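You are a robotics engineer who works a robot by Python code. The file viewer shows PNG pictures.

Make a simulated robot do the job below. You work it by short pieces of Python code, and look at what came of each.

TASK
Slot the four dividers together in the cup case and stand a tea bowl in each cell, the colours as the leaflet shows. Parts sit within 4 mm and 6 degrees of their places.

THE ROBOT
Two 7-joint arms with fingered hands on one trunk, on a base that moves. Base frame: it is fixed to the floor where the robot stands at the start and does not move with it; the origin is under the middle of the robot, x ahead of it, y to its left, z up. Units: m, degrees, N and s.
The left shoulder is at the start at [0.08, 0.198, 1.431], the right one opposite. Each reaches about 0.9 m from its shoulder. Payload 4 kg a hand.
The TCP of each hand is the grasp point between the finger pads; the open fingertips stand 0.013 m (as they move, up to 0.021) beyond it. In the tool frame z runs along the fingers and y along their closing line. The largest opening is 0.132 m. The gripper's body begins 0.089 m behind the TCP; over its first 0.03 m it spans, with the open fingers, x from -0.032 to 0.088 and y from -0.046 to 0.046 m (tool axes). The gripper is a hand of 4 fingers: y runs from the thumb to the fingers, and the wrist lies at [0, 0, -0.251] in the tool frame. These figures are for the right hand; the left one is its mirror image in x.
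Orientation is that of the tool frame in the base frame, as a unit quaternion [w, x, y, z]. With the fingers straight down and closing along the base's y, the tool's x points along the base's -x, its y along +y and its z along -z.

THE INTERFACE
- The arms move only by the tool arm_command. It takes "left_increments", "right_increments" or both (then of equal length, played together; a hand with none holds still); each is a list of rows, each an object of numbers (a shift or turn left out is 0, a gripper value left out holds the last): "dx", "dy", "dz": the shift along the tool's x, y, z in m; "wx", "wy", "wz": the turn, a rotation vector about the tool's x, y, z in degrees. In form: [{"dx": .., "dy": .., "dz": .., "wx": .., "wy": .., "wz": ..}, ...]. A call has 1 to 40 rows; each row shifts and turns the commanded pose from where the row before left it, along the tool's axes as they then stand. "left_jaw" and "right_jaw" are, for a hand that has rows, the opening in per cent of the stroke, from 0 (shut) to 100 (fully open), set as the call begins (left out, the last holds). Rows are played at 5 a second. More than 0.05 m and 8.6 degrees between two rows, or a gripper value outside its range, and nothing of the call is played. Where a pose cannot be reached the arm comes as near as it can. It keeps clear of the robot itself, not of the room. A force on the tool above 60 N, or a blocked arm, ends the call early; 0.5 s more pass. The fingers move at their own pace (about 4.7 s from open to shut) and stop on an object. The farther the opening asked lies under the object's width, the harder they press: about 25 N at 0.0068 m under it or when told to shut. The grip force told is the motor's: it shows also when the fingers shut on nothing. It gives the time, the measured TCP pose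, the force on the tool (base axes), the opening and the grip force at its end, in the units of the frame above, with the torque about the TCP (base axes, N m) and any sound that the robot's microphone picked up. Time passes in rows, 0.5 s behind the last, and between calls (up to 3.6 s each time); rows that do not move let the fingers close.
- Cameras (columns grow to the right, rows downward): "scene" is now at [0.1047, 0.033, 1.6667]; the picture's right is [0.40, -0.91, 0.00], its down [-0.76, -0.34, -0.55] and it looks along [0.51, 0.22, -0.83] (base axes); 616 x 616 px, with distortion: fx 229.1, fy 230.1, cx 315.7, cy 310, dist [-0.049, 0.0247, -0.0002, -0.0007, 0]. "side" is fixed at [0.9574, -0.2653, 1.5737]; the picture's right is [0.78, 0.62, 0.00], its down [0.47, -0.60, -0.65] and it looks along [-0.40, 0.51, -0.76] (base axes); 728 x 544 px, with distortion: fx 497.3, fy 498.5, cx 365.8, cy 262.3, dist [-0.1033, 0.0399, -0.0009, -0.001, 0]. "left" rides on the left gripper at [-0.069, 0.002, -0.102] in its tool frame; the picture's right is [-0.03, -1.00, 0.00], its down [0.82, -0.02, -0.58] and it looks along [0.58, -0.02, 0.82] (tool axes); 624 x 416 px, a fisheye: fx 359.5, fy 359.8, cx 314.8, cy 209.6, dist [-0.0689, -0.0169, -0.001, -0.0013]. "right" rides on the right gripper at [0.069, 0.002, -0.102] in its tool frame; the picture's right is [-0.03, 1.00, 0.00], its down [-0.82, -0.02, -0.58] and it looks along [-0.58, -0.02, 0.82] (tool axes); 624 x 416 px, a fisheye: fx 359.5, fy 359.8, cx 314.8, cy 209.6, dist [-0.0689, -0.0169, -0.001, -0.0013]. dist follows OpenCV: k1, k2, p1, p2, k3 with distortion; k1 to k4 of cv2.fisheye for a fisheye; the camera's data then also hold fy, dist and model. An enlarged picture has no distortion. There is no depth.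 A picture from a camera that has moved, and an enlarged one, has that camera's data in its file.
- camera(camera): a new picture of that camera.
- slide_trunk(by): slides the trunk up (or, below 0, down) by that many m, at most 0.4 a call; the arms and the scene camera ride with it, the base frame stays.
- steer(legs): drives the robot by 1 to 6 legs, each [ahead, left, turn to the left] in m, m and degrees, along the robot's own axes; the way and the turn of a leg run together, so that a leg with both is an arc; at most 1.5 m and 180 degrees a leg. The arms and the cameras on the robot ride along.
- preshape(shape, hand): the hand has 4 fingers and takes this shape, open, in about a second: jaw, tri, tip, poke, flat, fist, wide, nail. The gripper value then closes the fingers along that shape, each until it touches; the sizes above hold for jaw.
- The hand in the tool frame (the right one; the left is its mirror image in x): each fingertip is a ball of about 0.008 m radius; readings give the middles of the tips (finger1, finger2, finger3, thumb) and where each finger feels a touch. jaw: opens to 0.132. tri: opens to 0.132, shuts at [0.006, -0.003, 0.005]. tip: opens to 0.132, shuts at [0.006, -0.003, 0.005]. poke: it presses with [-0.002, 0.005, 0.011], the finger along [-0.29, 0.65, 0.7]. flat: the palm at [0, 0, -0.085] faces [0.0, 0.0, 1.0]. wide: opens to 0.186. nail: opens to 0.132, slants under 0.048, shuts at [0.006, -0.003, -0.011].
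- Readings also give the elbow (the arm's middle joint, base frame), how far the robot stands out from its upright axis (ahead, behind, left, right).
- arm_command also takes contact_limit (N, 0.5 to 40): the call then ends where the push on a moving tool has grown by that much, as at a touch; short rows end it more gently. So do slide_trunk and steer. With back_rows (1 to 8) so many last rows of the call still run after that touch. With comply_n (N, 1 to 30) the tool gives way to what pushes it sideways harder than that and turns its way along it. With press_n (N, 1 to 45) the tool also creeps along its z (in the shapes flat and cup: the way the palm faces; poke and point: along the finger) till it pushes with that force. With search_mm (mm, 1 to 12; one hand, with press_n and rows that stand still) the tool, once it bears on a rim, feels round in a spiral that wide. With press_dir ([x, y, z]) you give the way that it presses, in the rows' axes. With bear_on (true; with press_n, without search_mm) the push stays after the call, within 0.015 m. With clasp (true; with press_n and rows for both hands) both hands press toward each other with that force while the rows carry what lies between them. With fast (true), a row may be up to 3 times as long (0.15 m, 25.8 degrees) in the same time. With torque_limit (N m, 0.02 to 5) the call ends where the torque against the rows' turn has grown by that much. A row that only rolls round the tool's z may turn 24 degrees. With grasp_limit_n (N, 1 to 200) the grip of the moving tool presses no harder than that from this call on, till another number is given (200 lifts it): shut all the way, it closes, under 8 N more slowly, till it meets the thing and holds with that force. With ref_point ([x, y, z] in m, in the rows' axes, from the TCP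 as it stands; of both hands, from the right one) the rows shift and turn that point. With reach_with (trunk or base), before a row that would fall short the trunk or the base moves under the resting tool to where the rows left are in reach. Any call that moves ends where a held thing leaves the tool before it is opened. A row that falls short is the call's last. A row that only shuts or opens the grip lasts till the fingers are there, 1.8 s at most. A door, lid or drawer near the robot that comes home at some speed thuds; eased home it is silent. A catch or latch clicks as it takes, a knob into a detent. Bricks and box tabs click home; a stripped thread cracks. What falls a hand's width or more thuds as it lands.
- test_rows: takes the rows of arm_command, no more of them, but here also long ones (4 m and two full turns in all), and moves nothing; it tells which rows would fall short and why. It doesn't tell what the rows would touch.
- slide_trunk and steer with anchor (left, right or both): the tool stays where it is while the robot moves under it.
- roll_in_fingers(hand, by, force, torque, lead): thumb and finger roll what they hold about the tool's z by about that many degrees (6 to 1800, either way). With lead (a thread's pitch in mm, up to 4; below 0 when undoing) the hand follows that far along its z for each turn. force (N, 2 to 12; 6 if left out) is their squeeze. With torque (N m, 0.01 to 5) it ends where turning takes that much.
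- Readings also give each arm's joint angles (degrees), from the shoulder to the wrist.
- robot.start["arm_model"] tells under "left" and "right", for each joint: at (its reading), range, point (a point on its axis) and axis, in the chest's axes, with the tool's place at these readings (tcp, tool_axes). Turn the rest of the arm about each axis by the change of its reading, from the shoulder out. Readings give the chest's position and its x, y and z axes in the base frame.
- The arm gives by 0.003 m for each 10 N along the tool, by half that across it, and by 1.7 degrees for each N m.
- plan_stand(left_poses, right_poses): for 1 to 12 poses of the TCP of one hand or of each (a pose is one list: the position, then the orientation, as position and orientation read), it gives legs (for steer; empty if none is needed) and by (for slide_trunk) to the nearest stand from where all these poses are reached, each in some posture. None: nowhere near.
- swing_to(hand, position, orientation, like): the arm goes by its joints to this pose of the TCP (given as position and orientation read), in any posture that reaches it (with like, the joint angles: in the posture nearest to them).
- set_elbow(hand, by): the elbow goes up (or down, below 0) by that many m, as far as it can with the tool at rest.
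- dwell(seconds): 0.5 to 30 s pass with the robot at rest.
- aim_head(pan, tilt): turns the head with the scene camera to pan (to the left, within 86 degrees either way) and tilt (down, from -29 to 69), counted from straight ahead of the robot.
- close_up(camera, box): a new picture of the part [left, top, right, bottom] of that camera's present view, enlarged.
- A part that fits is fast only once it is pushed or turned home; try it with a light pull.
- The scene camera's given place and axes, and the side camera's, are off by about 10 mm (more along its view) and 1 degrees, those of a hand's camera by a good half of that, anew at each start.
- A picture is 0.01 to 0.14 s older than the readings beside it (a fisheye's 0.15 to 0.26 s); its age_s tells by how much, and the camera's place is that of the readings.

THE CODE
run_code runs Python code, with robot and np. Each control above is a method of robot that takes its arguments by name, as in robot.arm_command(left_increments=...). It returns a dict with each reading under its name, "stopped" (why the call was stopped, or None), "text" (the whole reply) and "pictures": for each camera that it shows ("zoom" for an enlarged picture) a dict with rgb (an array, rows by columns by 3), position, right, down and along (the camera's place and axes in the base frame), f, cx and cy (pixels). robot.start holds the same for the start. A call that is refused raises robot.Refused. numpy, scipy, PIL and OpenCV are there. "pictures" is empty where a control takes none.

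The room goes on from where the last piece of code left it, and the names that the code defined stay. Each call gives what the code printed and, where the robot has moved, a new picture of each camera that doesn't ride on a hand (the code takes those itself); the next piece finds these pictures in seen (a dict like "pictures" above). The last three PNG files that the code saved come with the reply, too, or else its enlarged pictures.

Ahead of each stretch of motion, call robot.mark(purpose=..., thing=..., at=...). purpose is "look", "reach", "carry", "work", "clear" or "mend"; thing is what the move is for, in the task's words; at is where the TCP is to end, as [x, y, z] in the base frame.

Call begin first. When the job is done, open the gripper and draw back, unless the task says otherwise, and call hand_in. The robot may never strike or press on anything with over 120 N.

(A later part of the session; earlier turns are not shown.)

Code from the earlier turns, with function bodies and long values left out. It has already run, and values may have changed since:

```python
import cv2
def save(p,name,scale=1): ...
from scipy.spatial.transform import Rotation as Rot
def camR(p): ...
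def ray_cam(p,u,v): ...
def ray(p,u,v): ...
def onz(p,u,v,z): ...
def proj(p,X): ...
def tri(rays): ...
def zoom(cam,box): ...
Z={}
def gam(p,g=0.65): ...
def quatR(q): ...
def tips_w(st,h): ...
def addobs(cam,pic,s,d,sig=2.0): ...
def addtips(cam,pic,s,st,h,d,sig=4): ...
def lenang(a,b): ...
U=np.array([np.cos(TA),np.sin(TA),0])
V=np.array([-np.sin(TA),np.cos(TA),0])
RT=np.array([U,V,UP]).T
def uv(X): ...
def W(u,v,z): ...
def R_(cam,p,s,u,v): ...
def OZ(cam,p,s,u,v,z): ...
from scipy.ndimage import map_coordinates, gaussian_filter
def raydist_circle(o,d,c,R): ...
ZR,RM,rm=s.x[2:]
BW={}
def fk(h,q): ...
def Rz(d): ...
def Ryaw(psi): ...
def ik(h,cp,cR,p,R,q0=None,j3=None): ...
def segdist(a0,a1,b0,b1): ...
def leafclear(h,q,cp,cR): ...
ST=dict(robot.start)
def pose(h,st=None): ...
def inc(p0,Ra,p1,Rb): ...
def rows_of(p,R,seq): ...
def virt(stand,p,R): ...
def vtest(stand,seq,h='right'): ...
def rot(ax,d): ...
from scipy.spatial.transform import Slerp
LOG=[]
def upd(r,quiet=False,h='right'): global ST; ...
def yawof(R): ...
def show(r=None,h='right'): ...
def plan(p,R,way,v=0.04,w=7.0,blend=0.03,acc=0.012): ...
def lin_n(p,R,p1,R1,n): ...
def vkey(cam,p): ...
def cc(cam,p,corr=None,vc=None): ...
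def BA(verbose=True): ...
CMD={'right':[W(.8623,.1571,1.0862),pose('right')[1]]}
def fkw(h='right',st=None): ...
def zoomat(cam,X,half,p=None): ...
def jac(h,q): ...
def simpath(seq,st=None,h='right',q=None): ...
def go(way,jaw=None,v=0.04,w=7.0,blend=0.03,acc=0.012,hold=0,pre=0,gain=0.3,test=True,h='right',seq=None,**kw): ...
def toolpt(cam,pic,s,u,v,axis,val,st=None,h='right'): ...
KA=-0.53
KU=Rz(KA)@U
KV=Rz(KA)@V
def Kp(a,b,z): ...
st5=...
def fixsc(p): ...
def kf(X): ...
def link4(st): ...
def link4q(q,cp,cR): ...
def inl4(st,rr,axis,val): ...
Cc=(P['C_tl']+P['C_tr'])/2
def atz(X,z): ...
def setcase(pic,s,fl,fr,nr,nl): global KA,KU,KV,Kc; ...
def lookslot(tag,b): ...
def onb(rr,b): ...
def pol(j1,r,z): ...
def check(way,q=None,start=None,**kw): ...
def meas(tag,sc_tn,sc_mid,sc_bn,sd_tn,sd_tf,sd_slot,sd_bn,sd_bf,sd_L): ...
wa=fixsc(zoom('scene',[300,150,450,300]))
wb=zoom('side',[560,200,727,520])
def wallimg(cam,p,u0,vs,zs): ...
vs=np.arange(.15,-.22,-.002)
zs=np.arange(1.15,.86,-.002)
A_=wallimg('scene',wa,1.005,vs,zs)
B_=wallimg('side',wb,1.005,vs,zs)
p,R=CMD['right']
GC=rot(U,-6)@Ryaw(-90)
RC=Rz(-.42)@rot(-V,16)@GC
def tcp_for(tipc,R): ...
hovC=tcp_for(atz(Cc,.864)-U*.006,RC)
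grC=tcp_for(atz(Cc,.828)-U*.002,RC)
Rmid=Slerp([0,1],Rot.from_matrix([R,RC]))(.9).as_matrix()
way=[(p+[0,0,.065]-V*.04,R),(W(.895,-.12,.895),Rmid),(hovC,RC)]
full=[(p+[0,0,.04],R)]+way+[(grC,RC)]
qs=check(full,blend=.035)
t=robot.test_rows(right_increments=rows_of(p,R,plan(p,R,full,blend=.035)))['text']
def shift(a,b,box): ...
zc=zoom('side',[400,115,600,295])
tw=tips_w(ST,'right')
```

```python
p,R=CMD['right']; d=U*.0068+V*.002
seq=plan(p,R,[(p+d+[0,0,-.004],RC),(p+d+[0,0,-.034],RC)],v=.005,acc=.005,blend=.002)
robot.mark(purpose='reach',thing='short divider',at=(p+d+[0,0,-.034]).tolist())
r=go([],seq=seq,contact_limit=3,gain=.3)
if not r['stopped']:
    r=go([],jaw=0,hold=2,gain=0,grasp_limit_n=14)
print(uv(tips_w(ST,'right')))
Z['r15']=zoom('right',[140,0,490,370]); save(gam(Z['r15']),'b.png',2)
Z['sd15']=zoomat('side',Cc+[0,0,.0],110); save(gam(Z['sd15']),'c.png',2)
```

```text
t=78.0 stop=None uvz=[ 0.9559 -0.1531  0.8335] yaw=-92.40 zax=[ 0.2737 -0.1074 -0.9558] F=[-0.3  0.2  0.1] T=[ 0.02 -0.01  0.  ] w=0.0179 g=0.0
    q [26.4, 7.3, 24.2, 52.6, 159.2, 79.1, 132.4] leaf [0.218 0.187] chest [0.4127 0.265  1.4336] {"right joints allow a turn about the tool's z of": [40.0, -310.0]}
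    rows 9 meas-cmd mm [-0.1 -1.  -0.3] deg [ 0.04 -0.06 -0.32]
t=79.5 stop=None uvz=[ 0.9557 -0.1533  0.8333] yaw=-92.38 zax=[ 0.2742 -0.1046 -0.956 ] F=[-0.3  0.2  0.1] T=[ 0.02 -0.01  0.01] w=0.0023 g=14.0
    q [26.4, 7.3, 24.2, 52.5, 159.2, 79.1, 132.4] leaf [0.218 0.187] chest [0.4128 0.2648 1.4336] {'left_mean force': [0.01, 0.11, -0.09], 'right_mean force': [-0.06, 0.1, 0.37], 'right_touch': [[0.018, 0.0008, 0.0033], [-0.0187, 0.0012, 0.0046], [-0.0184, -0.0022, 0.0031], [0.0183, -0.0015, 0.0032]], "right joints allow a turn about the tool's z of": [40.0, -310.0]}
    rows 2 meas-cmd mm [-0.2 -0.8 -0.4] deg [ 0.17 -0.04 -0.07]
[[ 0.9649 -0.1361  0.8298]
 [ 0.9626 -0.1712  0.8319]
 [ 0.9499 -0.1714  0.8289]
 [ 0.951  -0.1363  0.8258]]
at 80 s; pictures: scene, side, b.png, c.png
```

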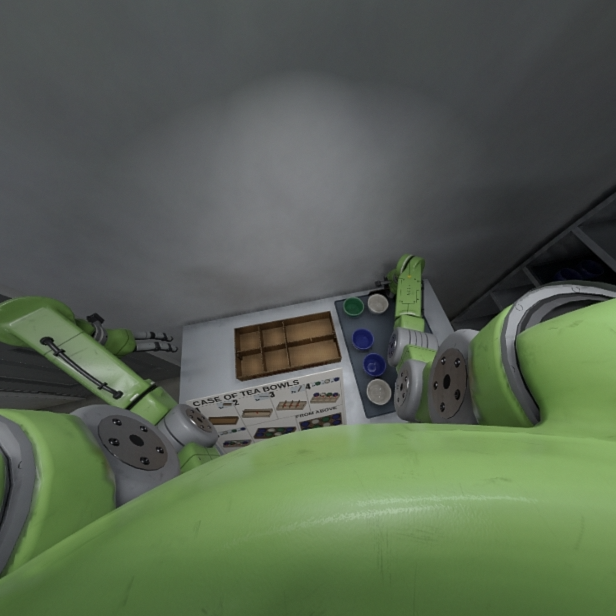

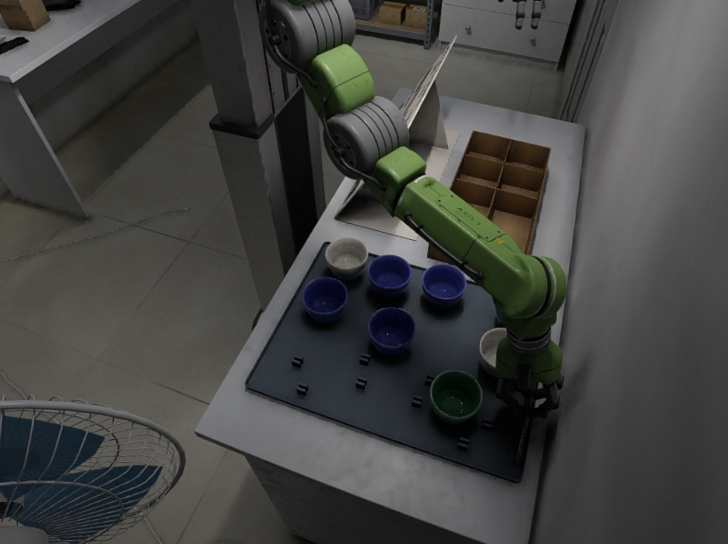

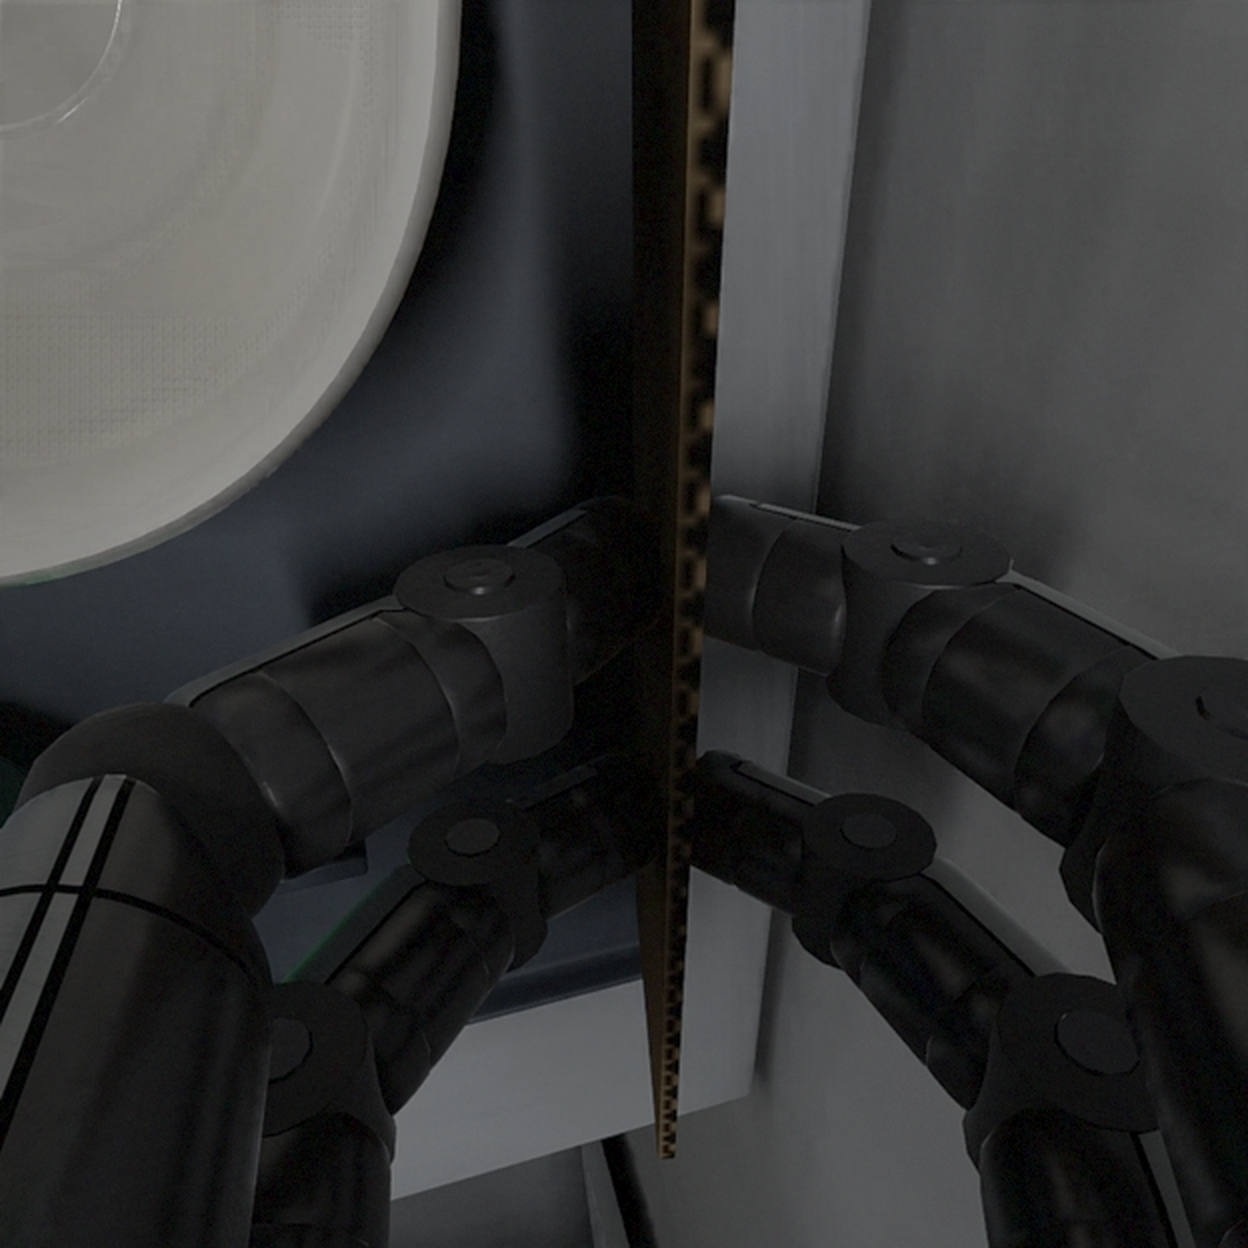

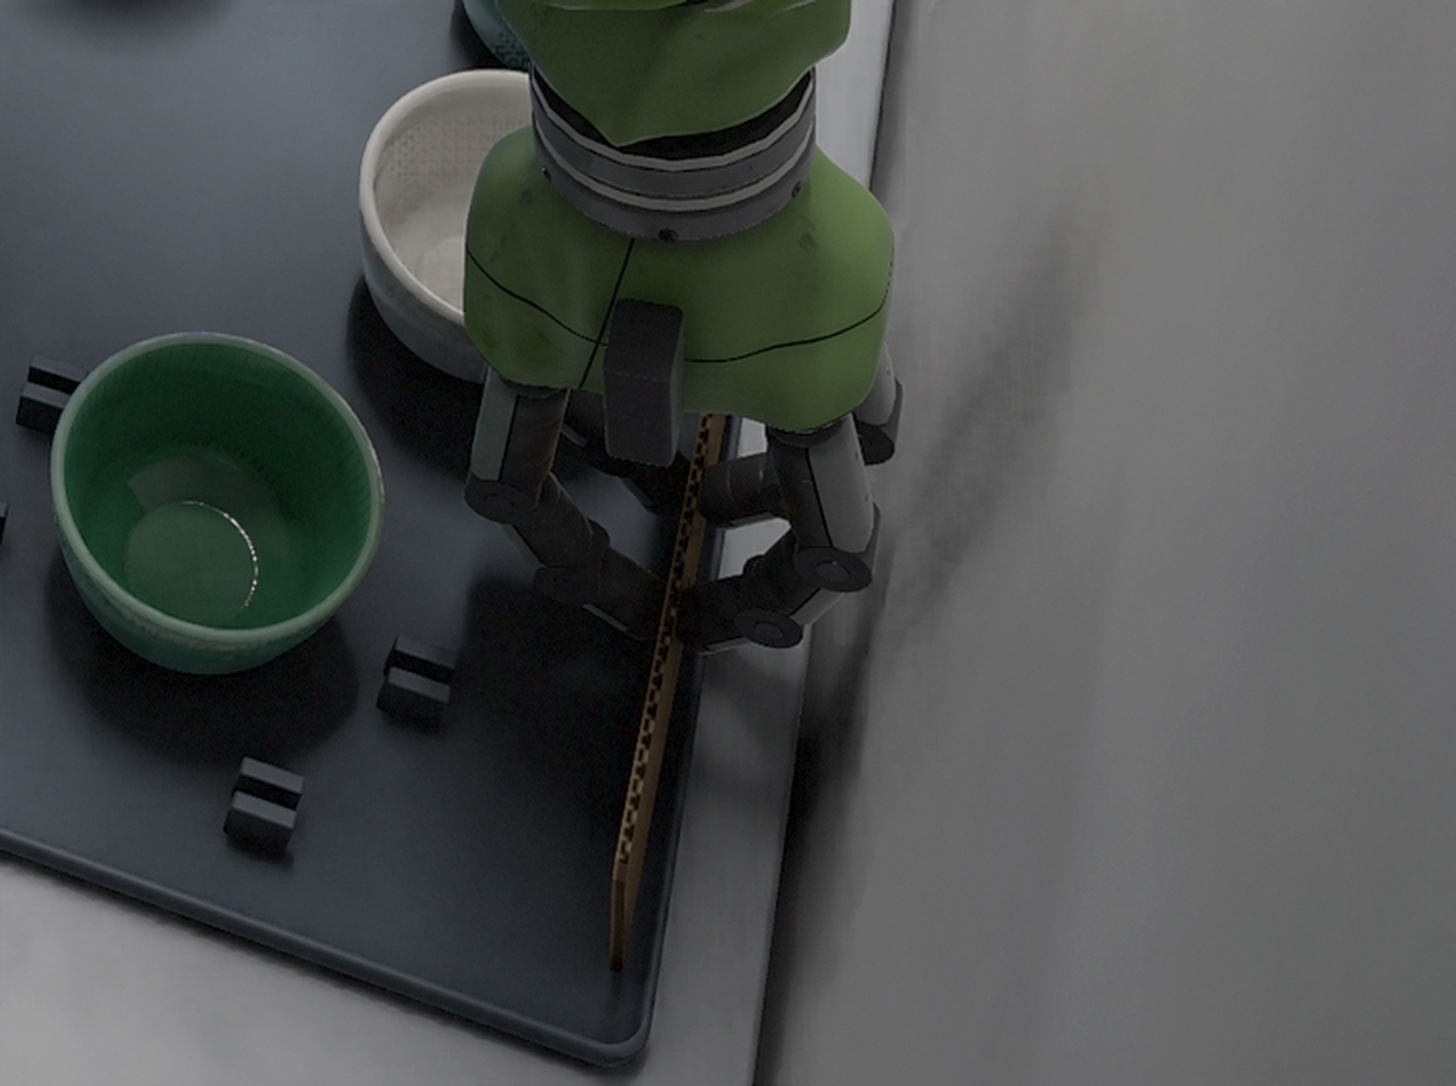

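```python
setcase(Z['sc14'],2,(67,442-2),(1048,263-2),(1168,737-2),(84,950-2))
print(kf(OZ('scene',Z['sc14'],2,855,566-2,.8145)))
p,R=CMD['right']; b=-.0955
RP=Rz(90+KA)@rot(-V,2)@GC
sl=Slerp([0,1],Rot.from_matrix([R,RP]))
hov=tcp_for(Kp(0,b,.902),RP)
way=[(p+[0,0,.085]-U*.008,R),(W(.86,0.0,.925),sl(.5).as_matrix()),(hov+[0,0,.016]-V*.03,RP),(hov,RP)]
qs=check(way,blend=.025); l1=check.leaf; check(way+[(hov-[0,0,.077],RP)],blend=.025)
assert l1>.06
robot.mark(purpose='carry',thing='short divider',at=(hov-[0,0,.075]).tolist())
r=go(way,blend=.025,acc=.009,gain=.5)
lookslot('16',-.096)
```

```text
case [0.8092 0.3201 0.8465] -0.8 [array([0.0968, 0.1929]), array([ 0.0971, -0.1927]), array([-0.0971, -0.1933]), array([-0.0968,  0.193 ])]
[-0.0005 -0.0958  0.8145]
min [-27. -34.  25.  53. 141.  81.  75.] max [ 26.   7.  54.  83. 158. 116. 132.] end [-27. -28.  51.  77. 141. 114.  81.] fold 135.0 leaf [0.088 0.173] n 20
min [-27. -33.  25.  53. 141.  81.  75.] max [ 26.   7.  53.  83. 158. 116. 132.] end [-27. -22.  39.  70. 149.  98.  88.] fold 135.0 leaf [0.047 0.17 ] n 21
t=84.6 stop=None uvz=[0.8053 0.2263 0.9084] yaw=-1.03 zax=[ 0.1012  0.0356 -0.9942] F=[-0.6 -0.8 -0.1] T=[ 0.05 -0.01  0.01] w=0.0025 g=13.9
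    q [-26.9, -28.5, 50.7, 77.2, 141.4, 114.2, 80.2] leaf [0.089 0.182] chest [0.4132 0.2658 1.433 ] {'right_touch': [[0.0185, 0.002, 0.0039], [-0.0181, 0.0015, 0.0036], [-0.0174, -0.0025, 0.0041], [0.0189, -0.0019, 0.0038]], "right joints allow a turn about the tool's z of": [90.0, -260.0]}
    rows 21 meas-cmd mm [-2.1  1.9  1.4] deg [ 0.14  0.22 -0.  ]
at 85 s; pictures: scene, side, a.png, b.png, c.png
```

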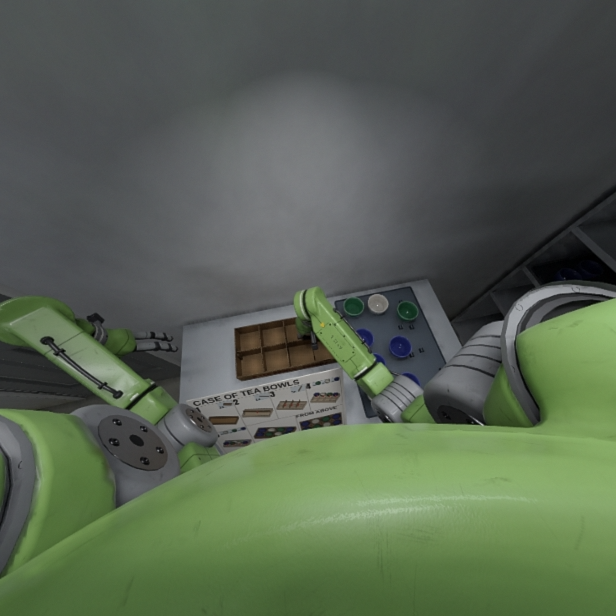

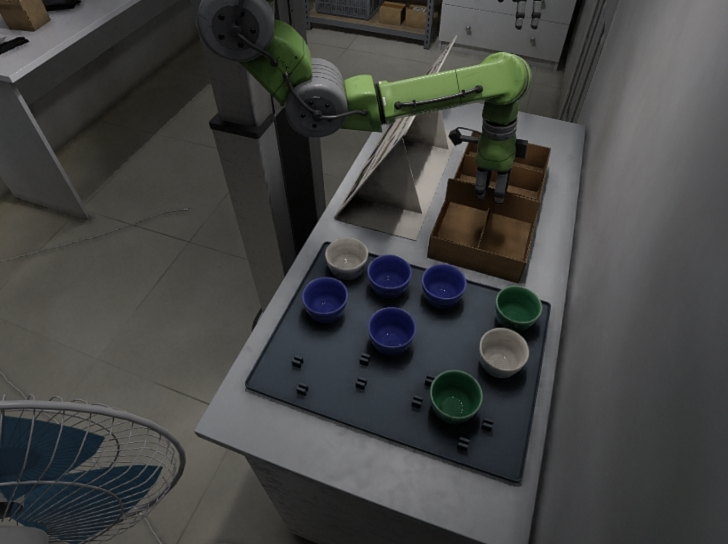

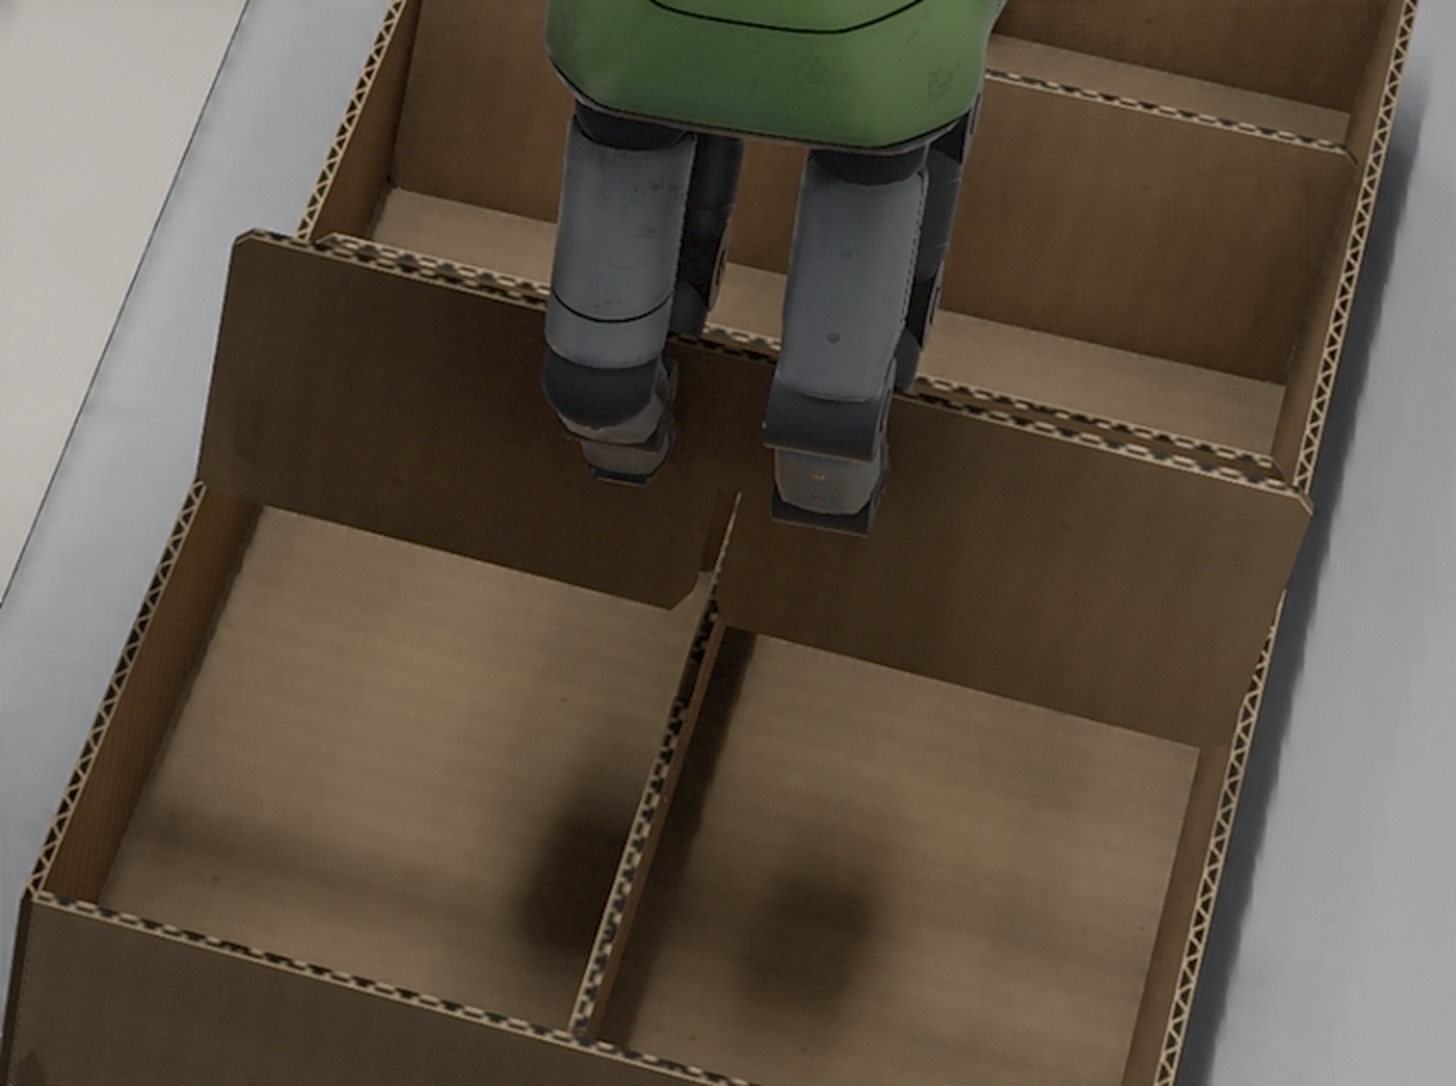

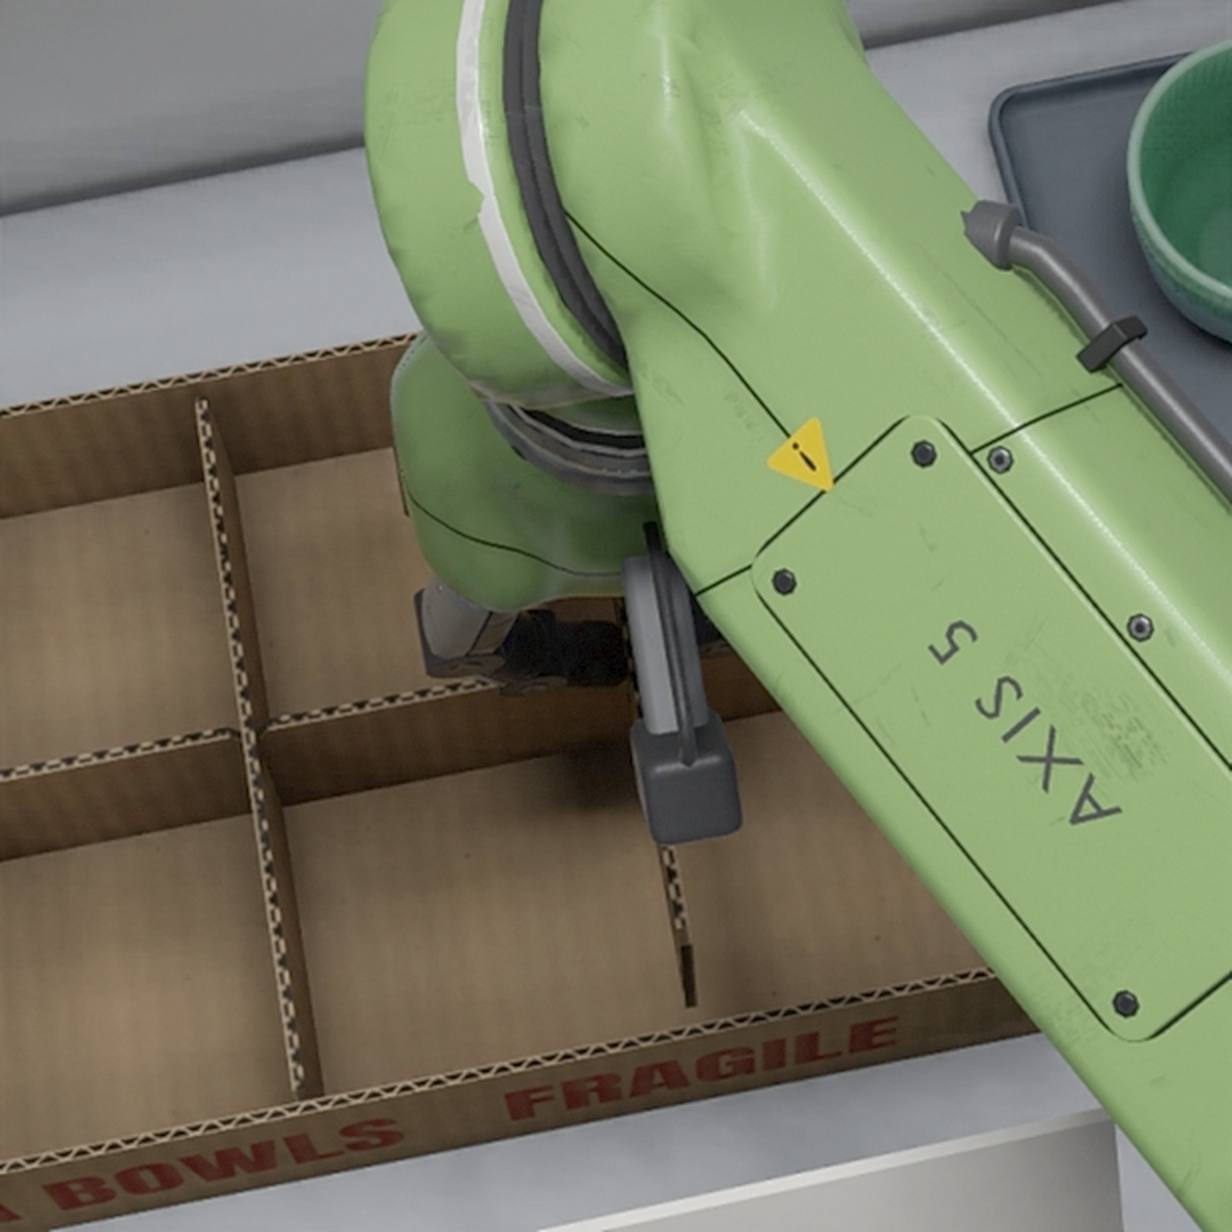

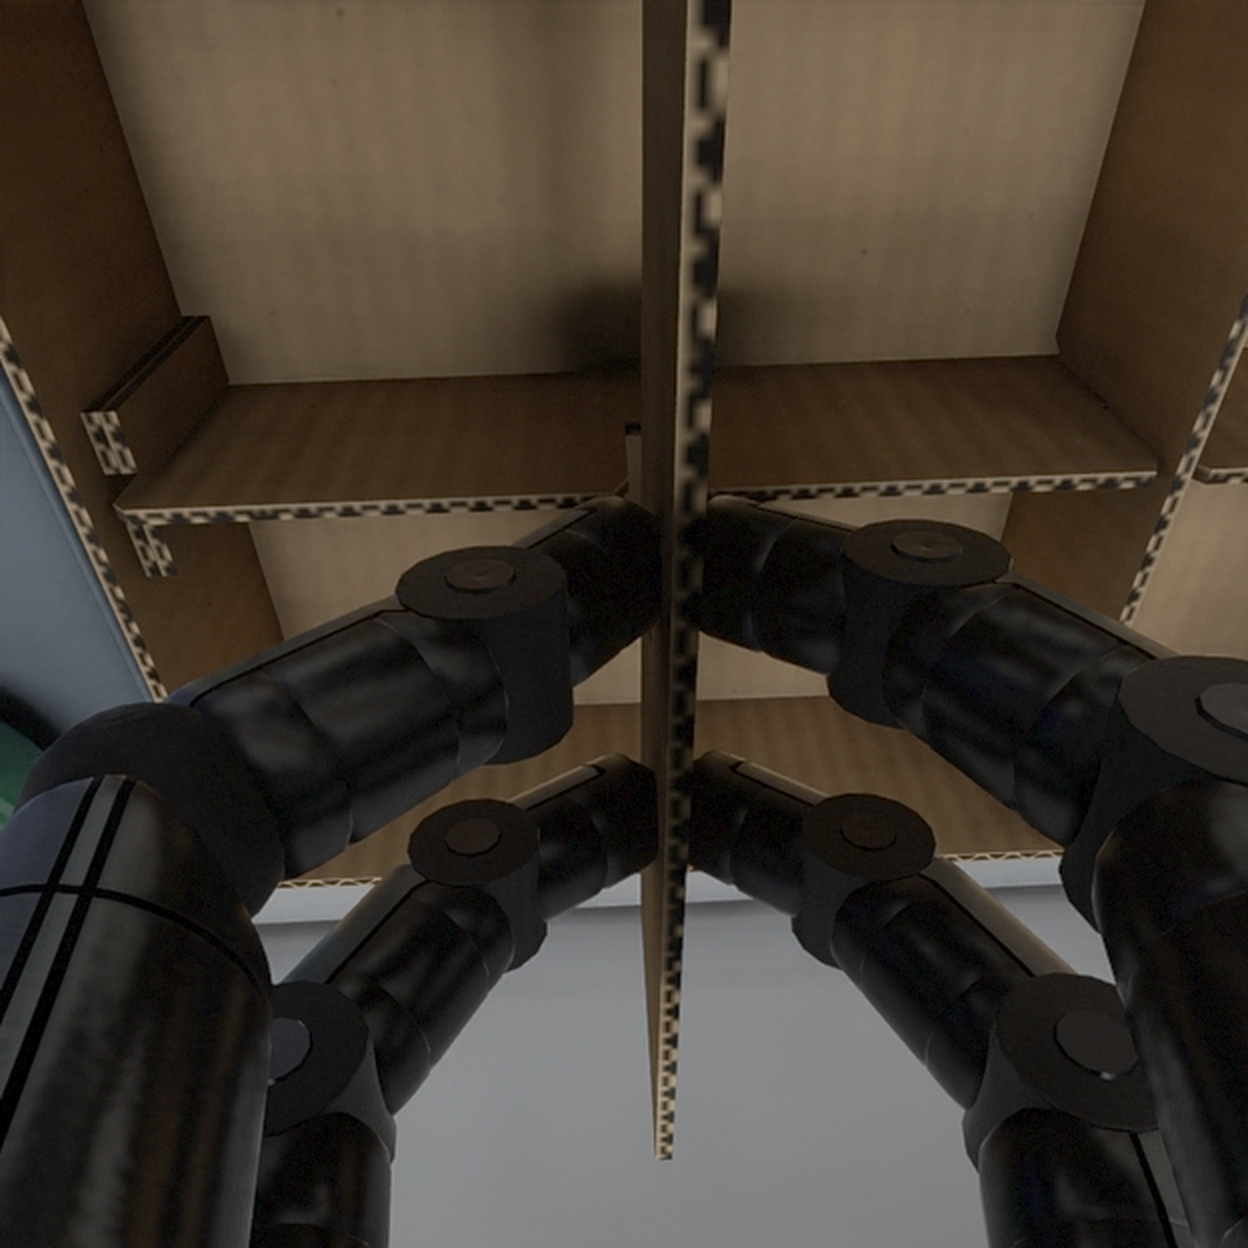

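```python
meas('16',(681,929),(624,612),(695,998),(251,233),(1299,493),(727,490),(207,488),(1217,751),(645,815))
print('far end by hand cam',kf(OZ('right',Z['r16'],2,665,1159,.9195)),kf(OZ('right',Z['r16'],2,708,5,.9195)),'slot edge',kf(OZ('right',Z['r16'],2,626,430,.8145)))
```

```text
top near [-0.0923 -0.0934  0.9187] [0.0006, 0.0006]
top mid [-0.0171 -0.0942  0.9187] near(scene only) [-0.0917 -0.0932  0.9187]
bot near (right face) [-0.0926 -0.0953  0.8596] [0.0006, 0.0006]
top near [-0.0929 -0.0934  0.9184]
top far [ 0.0888 -0.0934  0.9166]
slot [-0.0026 -0.0949  0.8884]
bot near [-0.0931 -0.0949  0.8589]
bot far [ 0.0905 -0.0949  0.8568]
L [-0.0008 -0.1327  0.8435]
far end by hand cam [ 0.086  -0.0968  0.9195] [-0.0741 -0.0949  0.9195] slot edge [-0.0026 -0.0979  0.8145]
at 85 s; pictures: none, as the robot has not moved
```

```python
p,R=CMD['right']; R2=Rz(.65)@R; d=KU*.0008-KV*.0018
robot.mark(purpose='carry',thing='short divider',at=(p+d+[0,0,-.074]).tolist())
r=upd(robot.set_elbow(hand='right',by=0.06))
way=[(p+d+[0,0,-.007],R2),(p+d+[0,0,-.077],R2)]
check(way); assert check.leaf>.055
r=go([],seq=plan(p,R,way,v=.005,acc=.005,blend=.002),contact_limit=3.5,gain=.3)
lookslot('17',-.096)
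```

```text
t=85.8 stop=None uvz=[0.8065 0.225  0.9071] yaw=-1.03 zax=[ 0.1032  0.0353 -0.994 ] F=[0.3 0.1 0.1] T=[-0.03  0.02  0.  ] w=0.0025 g=13.8
    q [-26.8, -43.2, 82.7, 48.5, 149.0, 98.4, 87.9] leaf [0.12  0.219] chest [0.4131 0.2658 1.433 ] {'right_touch': [[0.0179, 0.0025, 0.0039], [-0.0175, 0.0003, 0.0037], [-0.0188, -0.0014, 0.0035], [0.0181, -0.0022, 0.004]]}
min [-27. -42.  70.  42. 150.  85.  88.] max [-27. -34.  81.  48. 154.  97.  93.] end [-27. -34.  70.  42. 154.  85.  93.] fold 129.0 leaf [0.071 0.191] n 5
t=89.5 stop=None uvz=[0.8076 0.2233 0.8313] yaw=0.03 zax=[ 0.1041  0.032  -0.994 ] F=[ 0.3 -0.9  1.9] T=[0.01 0.03 0.01] w=0.0025 g=14.1
    q [-26.5, -34.4, 69.2, 43.8, 154.0, 85.8, 92.0] leaf [0.071 0.192] chest [0.4132 0.2658 1.4331] {'right_touch': [[0.0179, 0.0015, 0.0045], [-0.0175, 0.0008, 0.0038], [-0.0185, -0.0014, 0.0038], [0.0175, -0.0016, 0.0038]], "right joints allow a turn about the tool's z of": [80.0, -270.0]}
    rows 17 meas-cmd mm [ 0.5 -0.2  0.6] deg [-0.28 -0.14  0.37]
at 90 s; pictures: scene, side, a.png, b.png, c.png
```

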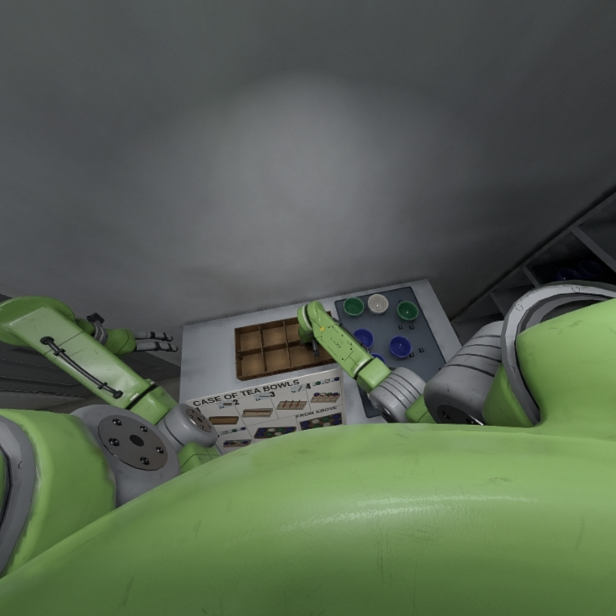

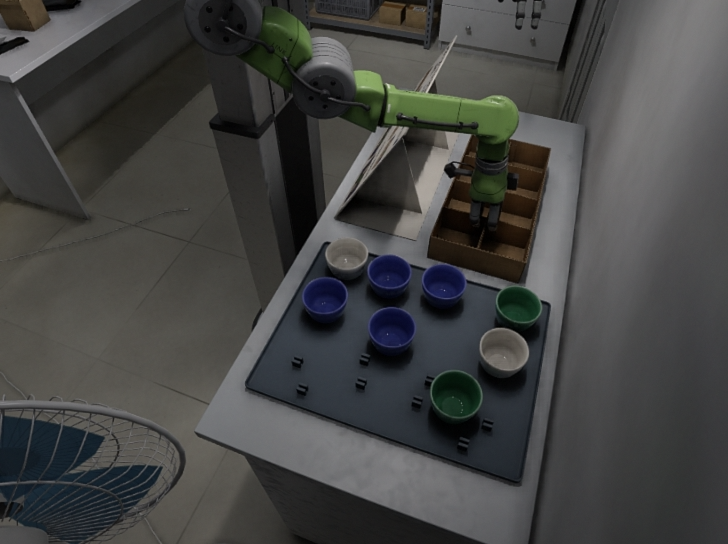

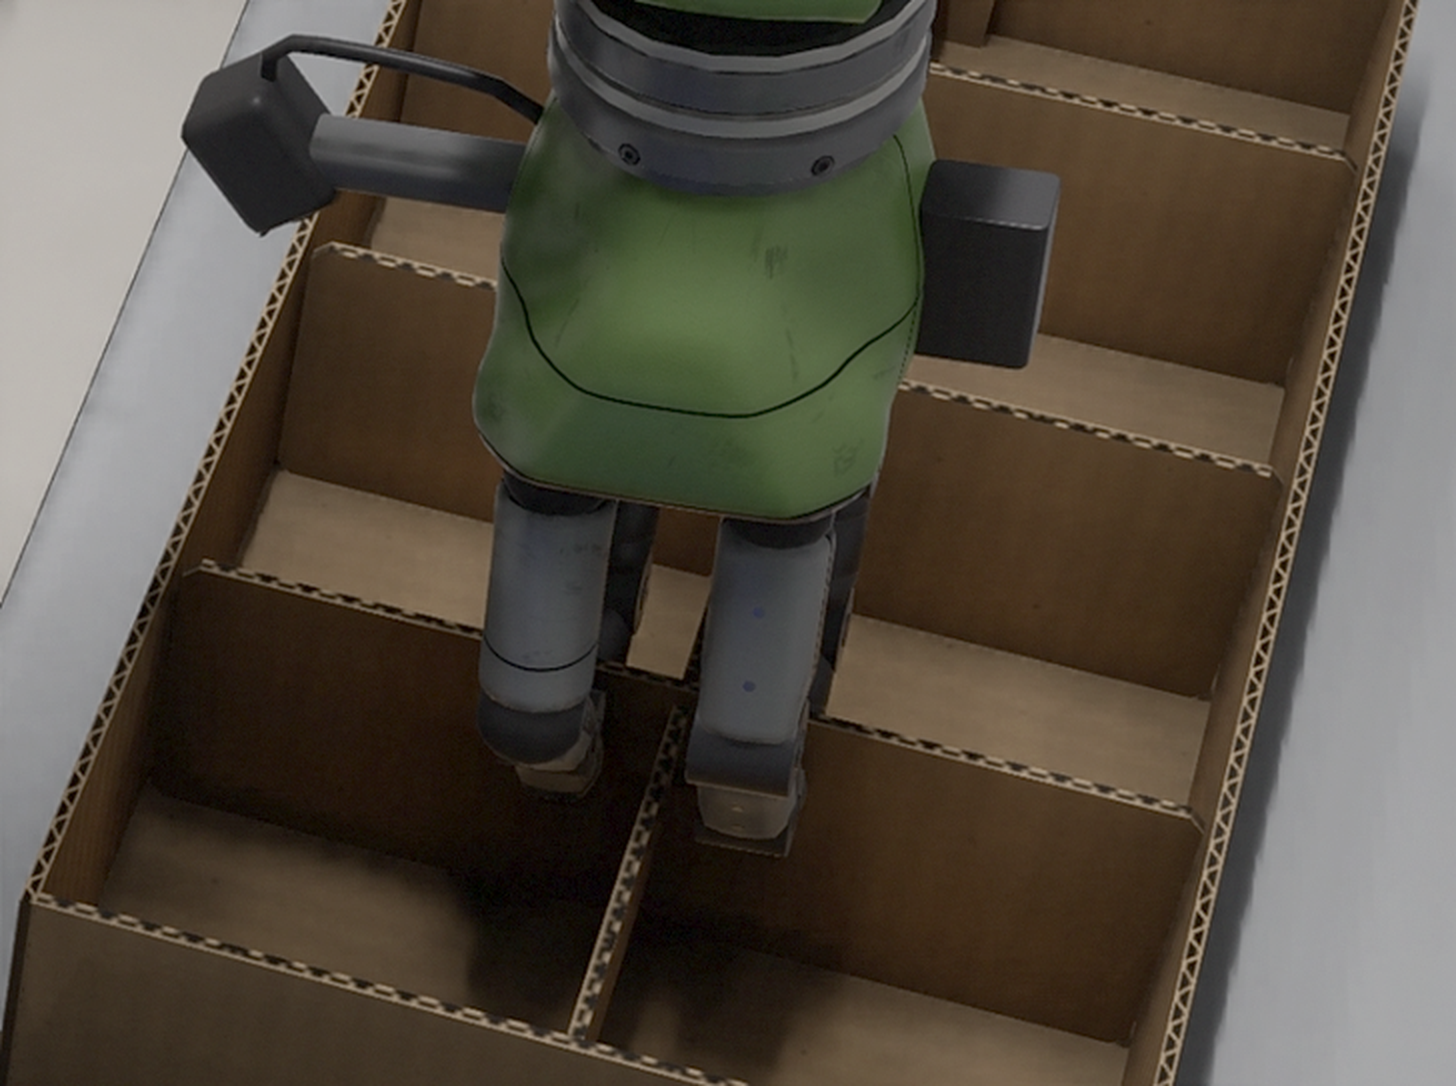

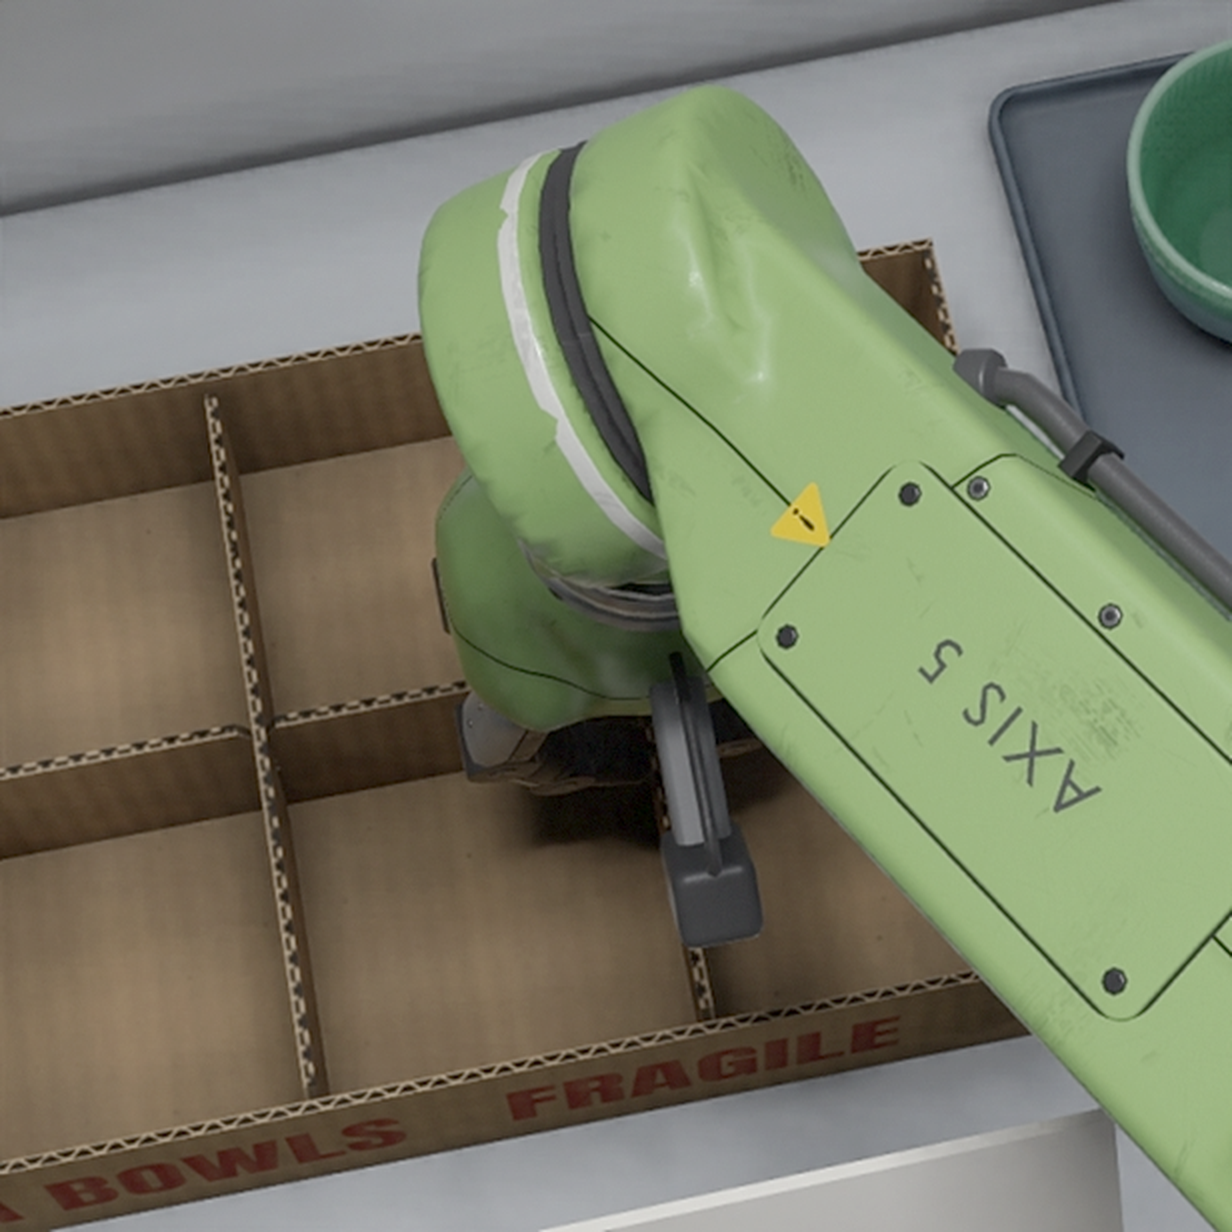

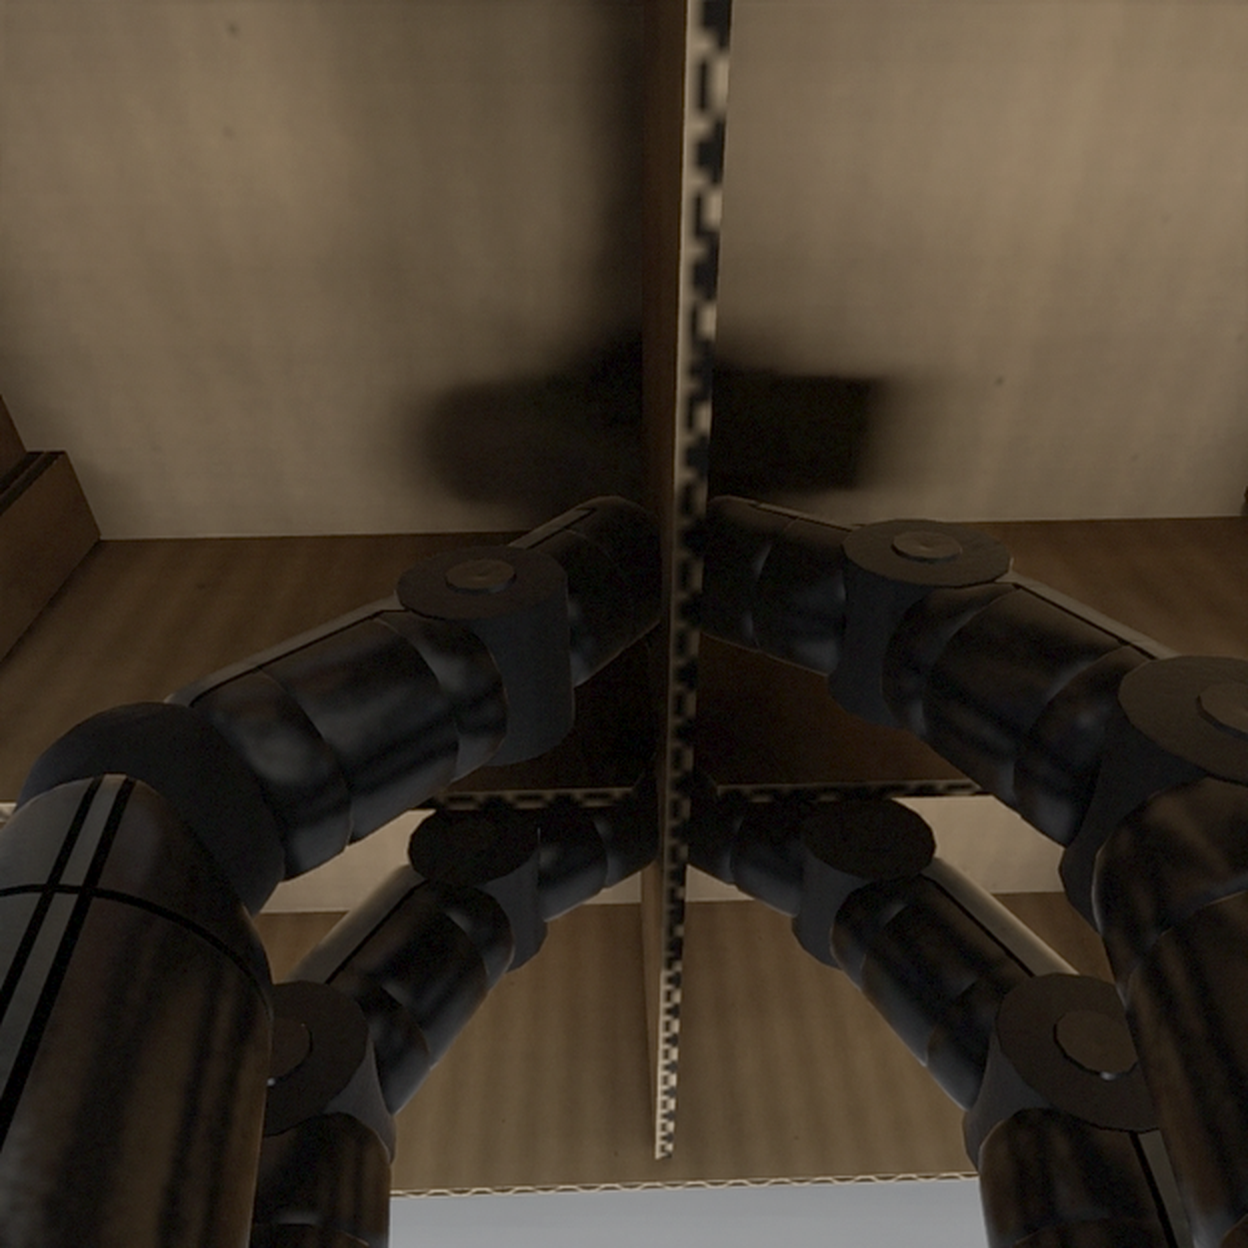

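```python
from scipy.optimize import minimize
def rimcurves(c,o,n=np.array([0,0,1.]),N=120):
    a=np.cross(n,[1,0,0]);a/=np.linalg.norm(a);b=np.cross(n,a)
    t=np.linspace(0,2*np.pi,N,endpoint=False); rad=np.outer(np.cos(t),a)+np.outer(np.sin(t),b); tan=np.cross(n,rad)
    Q=c+RM*rad; d=Q-o; d/=np.linalg.norm(d,axis=1)[:,None]
    nn=np.cross(tan,d); nn/=np.linalg.norm(nn,axis=1)[:,None]; nn*=np.sign((nn*rad).sum(1))[:,None]
    return Q,nn,(d*rad).sum(1)
def rimscore(q,G,c,n=np.array([0,0,1.])):
    Q,nn,f=rimcurves(c,q['position'],n); s=0
    for m,sg in ((f>-.15,1),(f<-.3,-1)):
        if m.sum()==0: continue
        A_=proj(q,Q[m]+nn[m]*(sg*rm+.0005)); B_=proj(q,Q[m]+nn[m]*(sg*rm-.0005))
        D=np.array([map_coordinates(G[k],A_.T[::-1],order=1,mode='nearest')-map_coordinates(G[k],B_.T[::-1],order=1,mode='nearest') for k in range(3)])
        s+=np.sqrt(np.linalg.norm(D,axis=0)).sum()
    return s
def fitrim(cam,pic,c0,rng=.005,draw=None):
    q=cc(cam,pic); G=[gaussian_filter(gam(pic)[:,:,k].astype(float),.8) for k in range(3)]
    g=np.arange(-rng,rng+1e-9,.001); best=max(((rimscore(q,G,c0+[x,y,0]),x,y) for x in g for y in g))
    s=minimize(lambda x:-rimscore(q,G,c0+[x[0]/1000,x[1]/1000,0]),np.array(best[1:])*1000,method='Nelder-Mead',options=dict(xatol=.03,initial_simplex=np.array(best[1:])*1000+[[0,0],[.5,0],[0,.5]]))
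    return c0+[s.x[0]/1000,s.x[1]/1000,0],-s.fun
for n in BW:
    c,sc_=fitrim('side',zoomat('side',BW[n],60,seen['side']),BW[n]); txt=''
    if n in('B1','B2','Bm','Gl','Gr','Wf'):
        c2,s2_=fitrim('scene',Z['sc3'],BW[n]); txt=(uv(c2-c)*1000).round(1); c=(c+c2)/2
    BW[n]=c; print(n,uv(c),round(sc_),txt)
p,R=CMD['right']
robot.mark(purpose='clear',thing='short divider',at=(p+[0,0,.06]).tolist())
r=go([(p+[0,0,.035],R),(p+[0,0,.062]-V*.01,Ryaw(0))],jaw=0.018,pre=2)
robot.mark(purpose='reach',thing='blue tea bowl',at=atz(BW['Bm'],.838).tolist())
r=upd(robot.preshape(shape='tip',hand='right')); print(ST['right_fingertips'])
Z['r18']=zoom('right',[60,30,570,400]); save(gam(Z['r18']),'b.png',2)
Z['sd18']=zoomat('side',Kp(0,-.06,.89),95); save(gam(Z['sd18']),'c.png',2)
```

```text
Wn [0.5665 0.0322 0.8404] 761 
B1 [0.6599 0.0189 0.8404] 817 [0.8 1.2 0. ]
B2 [0.7635 0.0314 0.8404] 728 [0.8 1.4 0. ]
Gl [0.9055 0.0269 0.8404] 846 [0.4 1.2 0. ]
Wf [ 0.8972 -0.0746  0.8404] 1067 [0.5 0.6 0. ]
Gr [ 0.8398 -0.182   0.8404] 906 [0.4 0.6 0. ]
Bm [ 0.704  -0.0977  0.8404] 738 [-0.2  1.   0. ]
Bn [ 0.5668 -0.0753  0.8404] 883 
t=92.2 stop=None uvz=[0.8058 0.2125 0.8916] yaw=0.10 zax=[ 0.002  -0.0003 -1.    ] F=[ 0.6 -0.4 -0.2] T=[ 0.02 -0.02 -0.02] w=0.0176 g=0.2
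    q [-24.4, -36.5, 79.3, 43.4, 147.4, 103.8, 81.9] leaf [0.114 0.202] chest [0.4134 0.2659 1.433 ] {"right joints allow a turn about the tool's z of": [90.0, -250.0]}
    rows 7 meas-cmd mm [-1.5 -1.  -1.3] deg [-0.02 -0.11  0.1 ]
t=93.1 stop=None uvz=[0.8059 0.2121 0.8915] yaw=0.10 zax=[ 0.002  -0.0003 -1.    ] F=[-0.6  1.1 -0.2] T=[ 0.01 -0.01 -0.03] w=0.1246 g=0.2
    q [-24.4, -36.4, 79.3, 43.3, 147.4, 103.8, 81.9] leaf [0.114 0.201] chest [0.4132 0.2657 1.433 ] {}
[[0.0184, 0.0721, 0.0068], [-0.0179, 0.0728, 0.0063], [-0.018, -0.0726, 0.0058], [0.0191, -0.0736, 0.0057]]
at 93 s; pictures: scene, side, b.png, c.png
```

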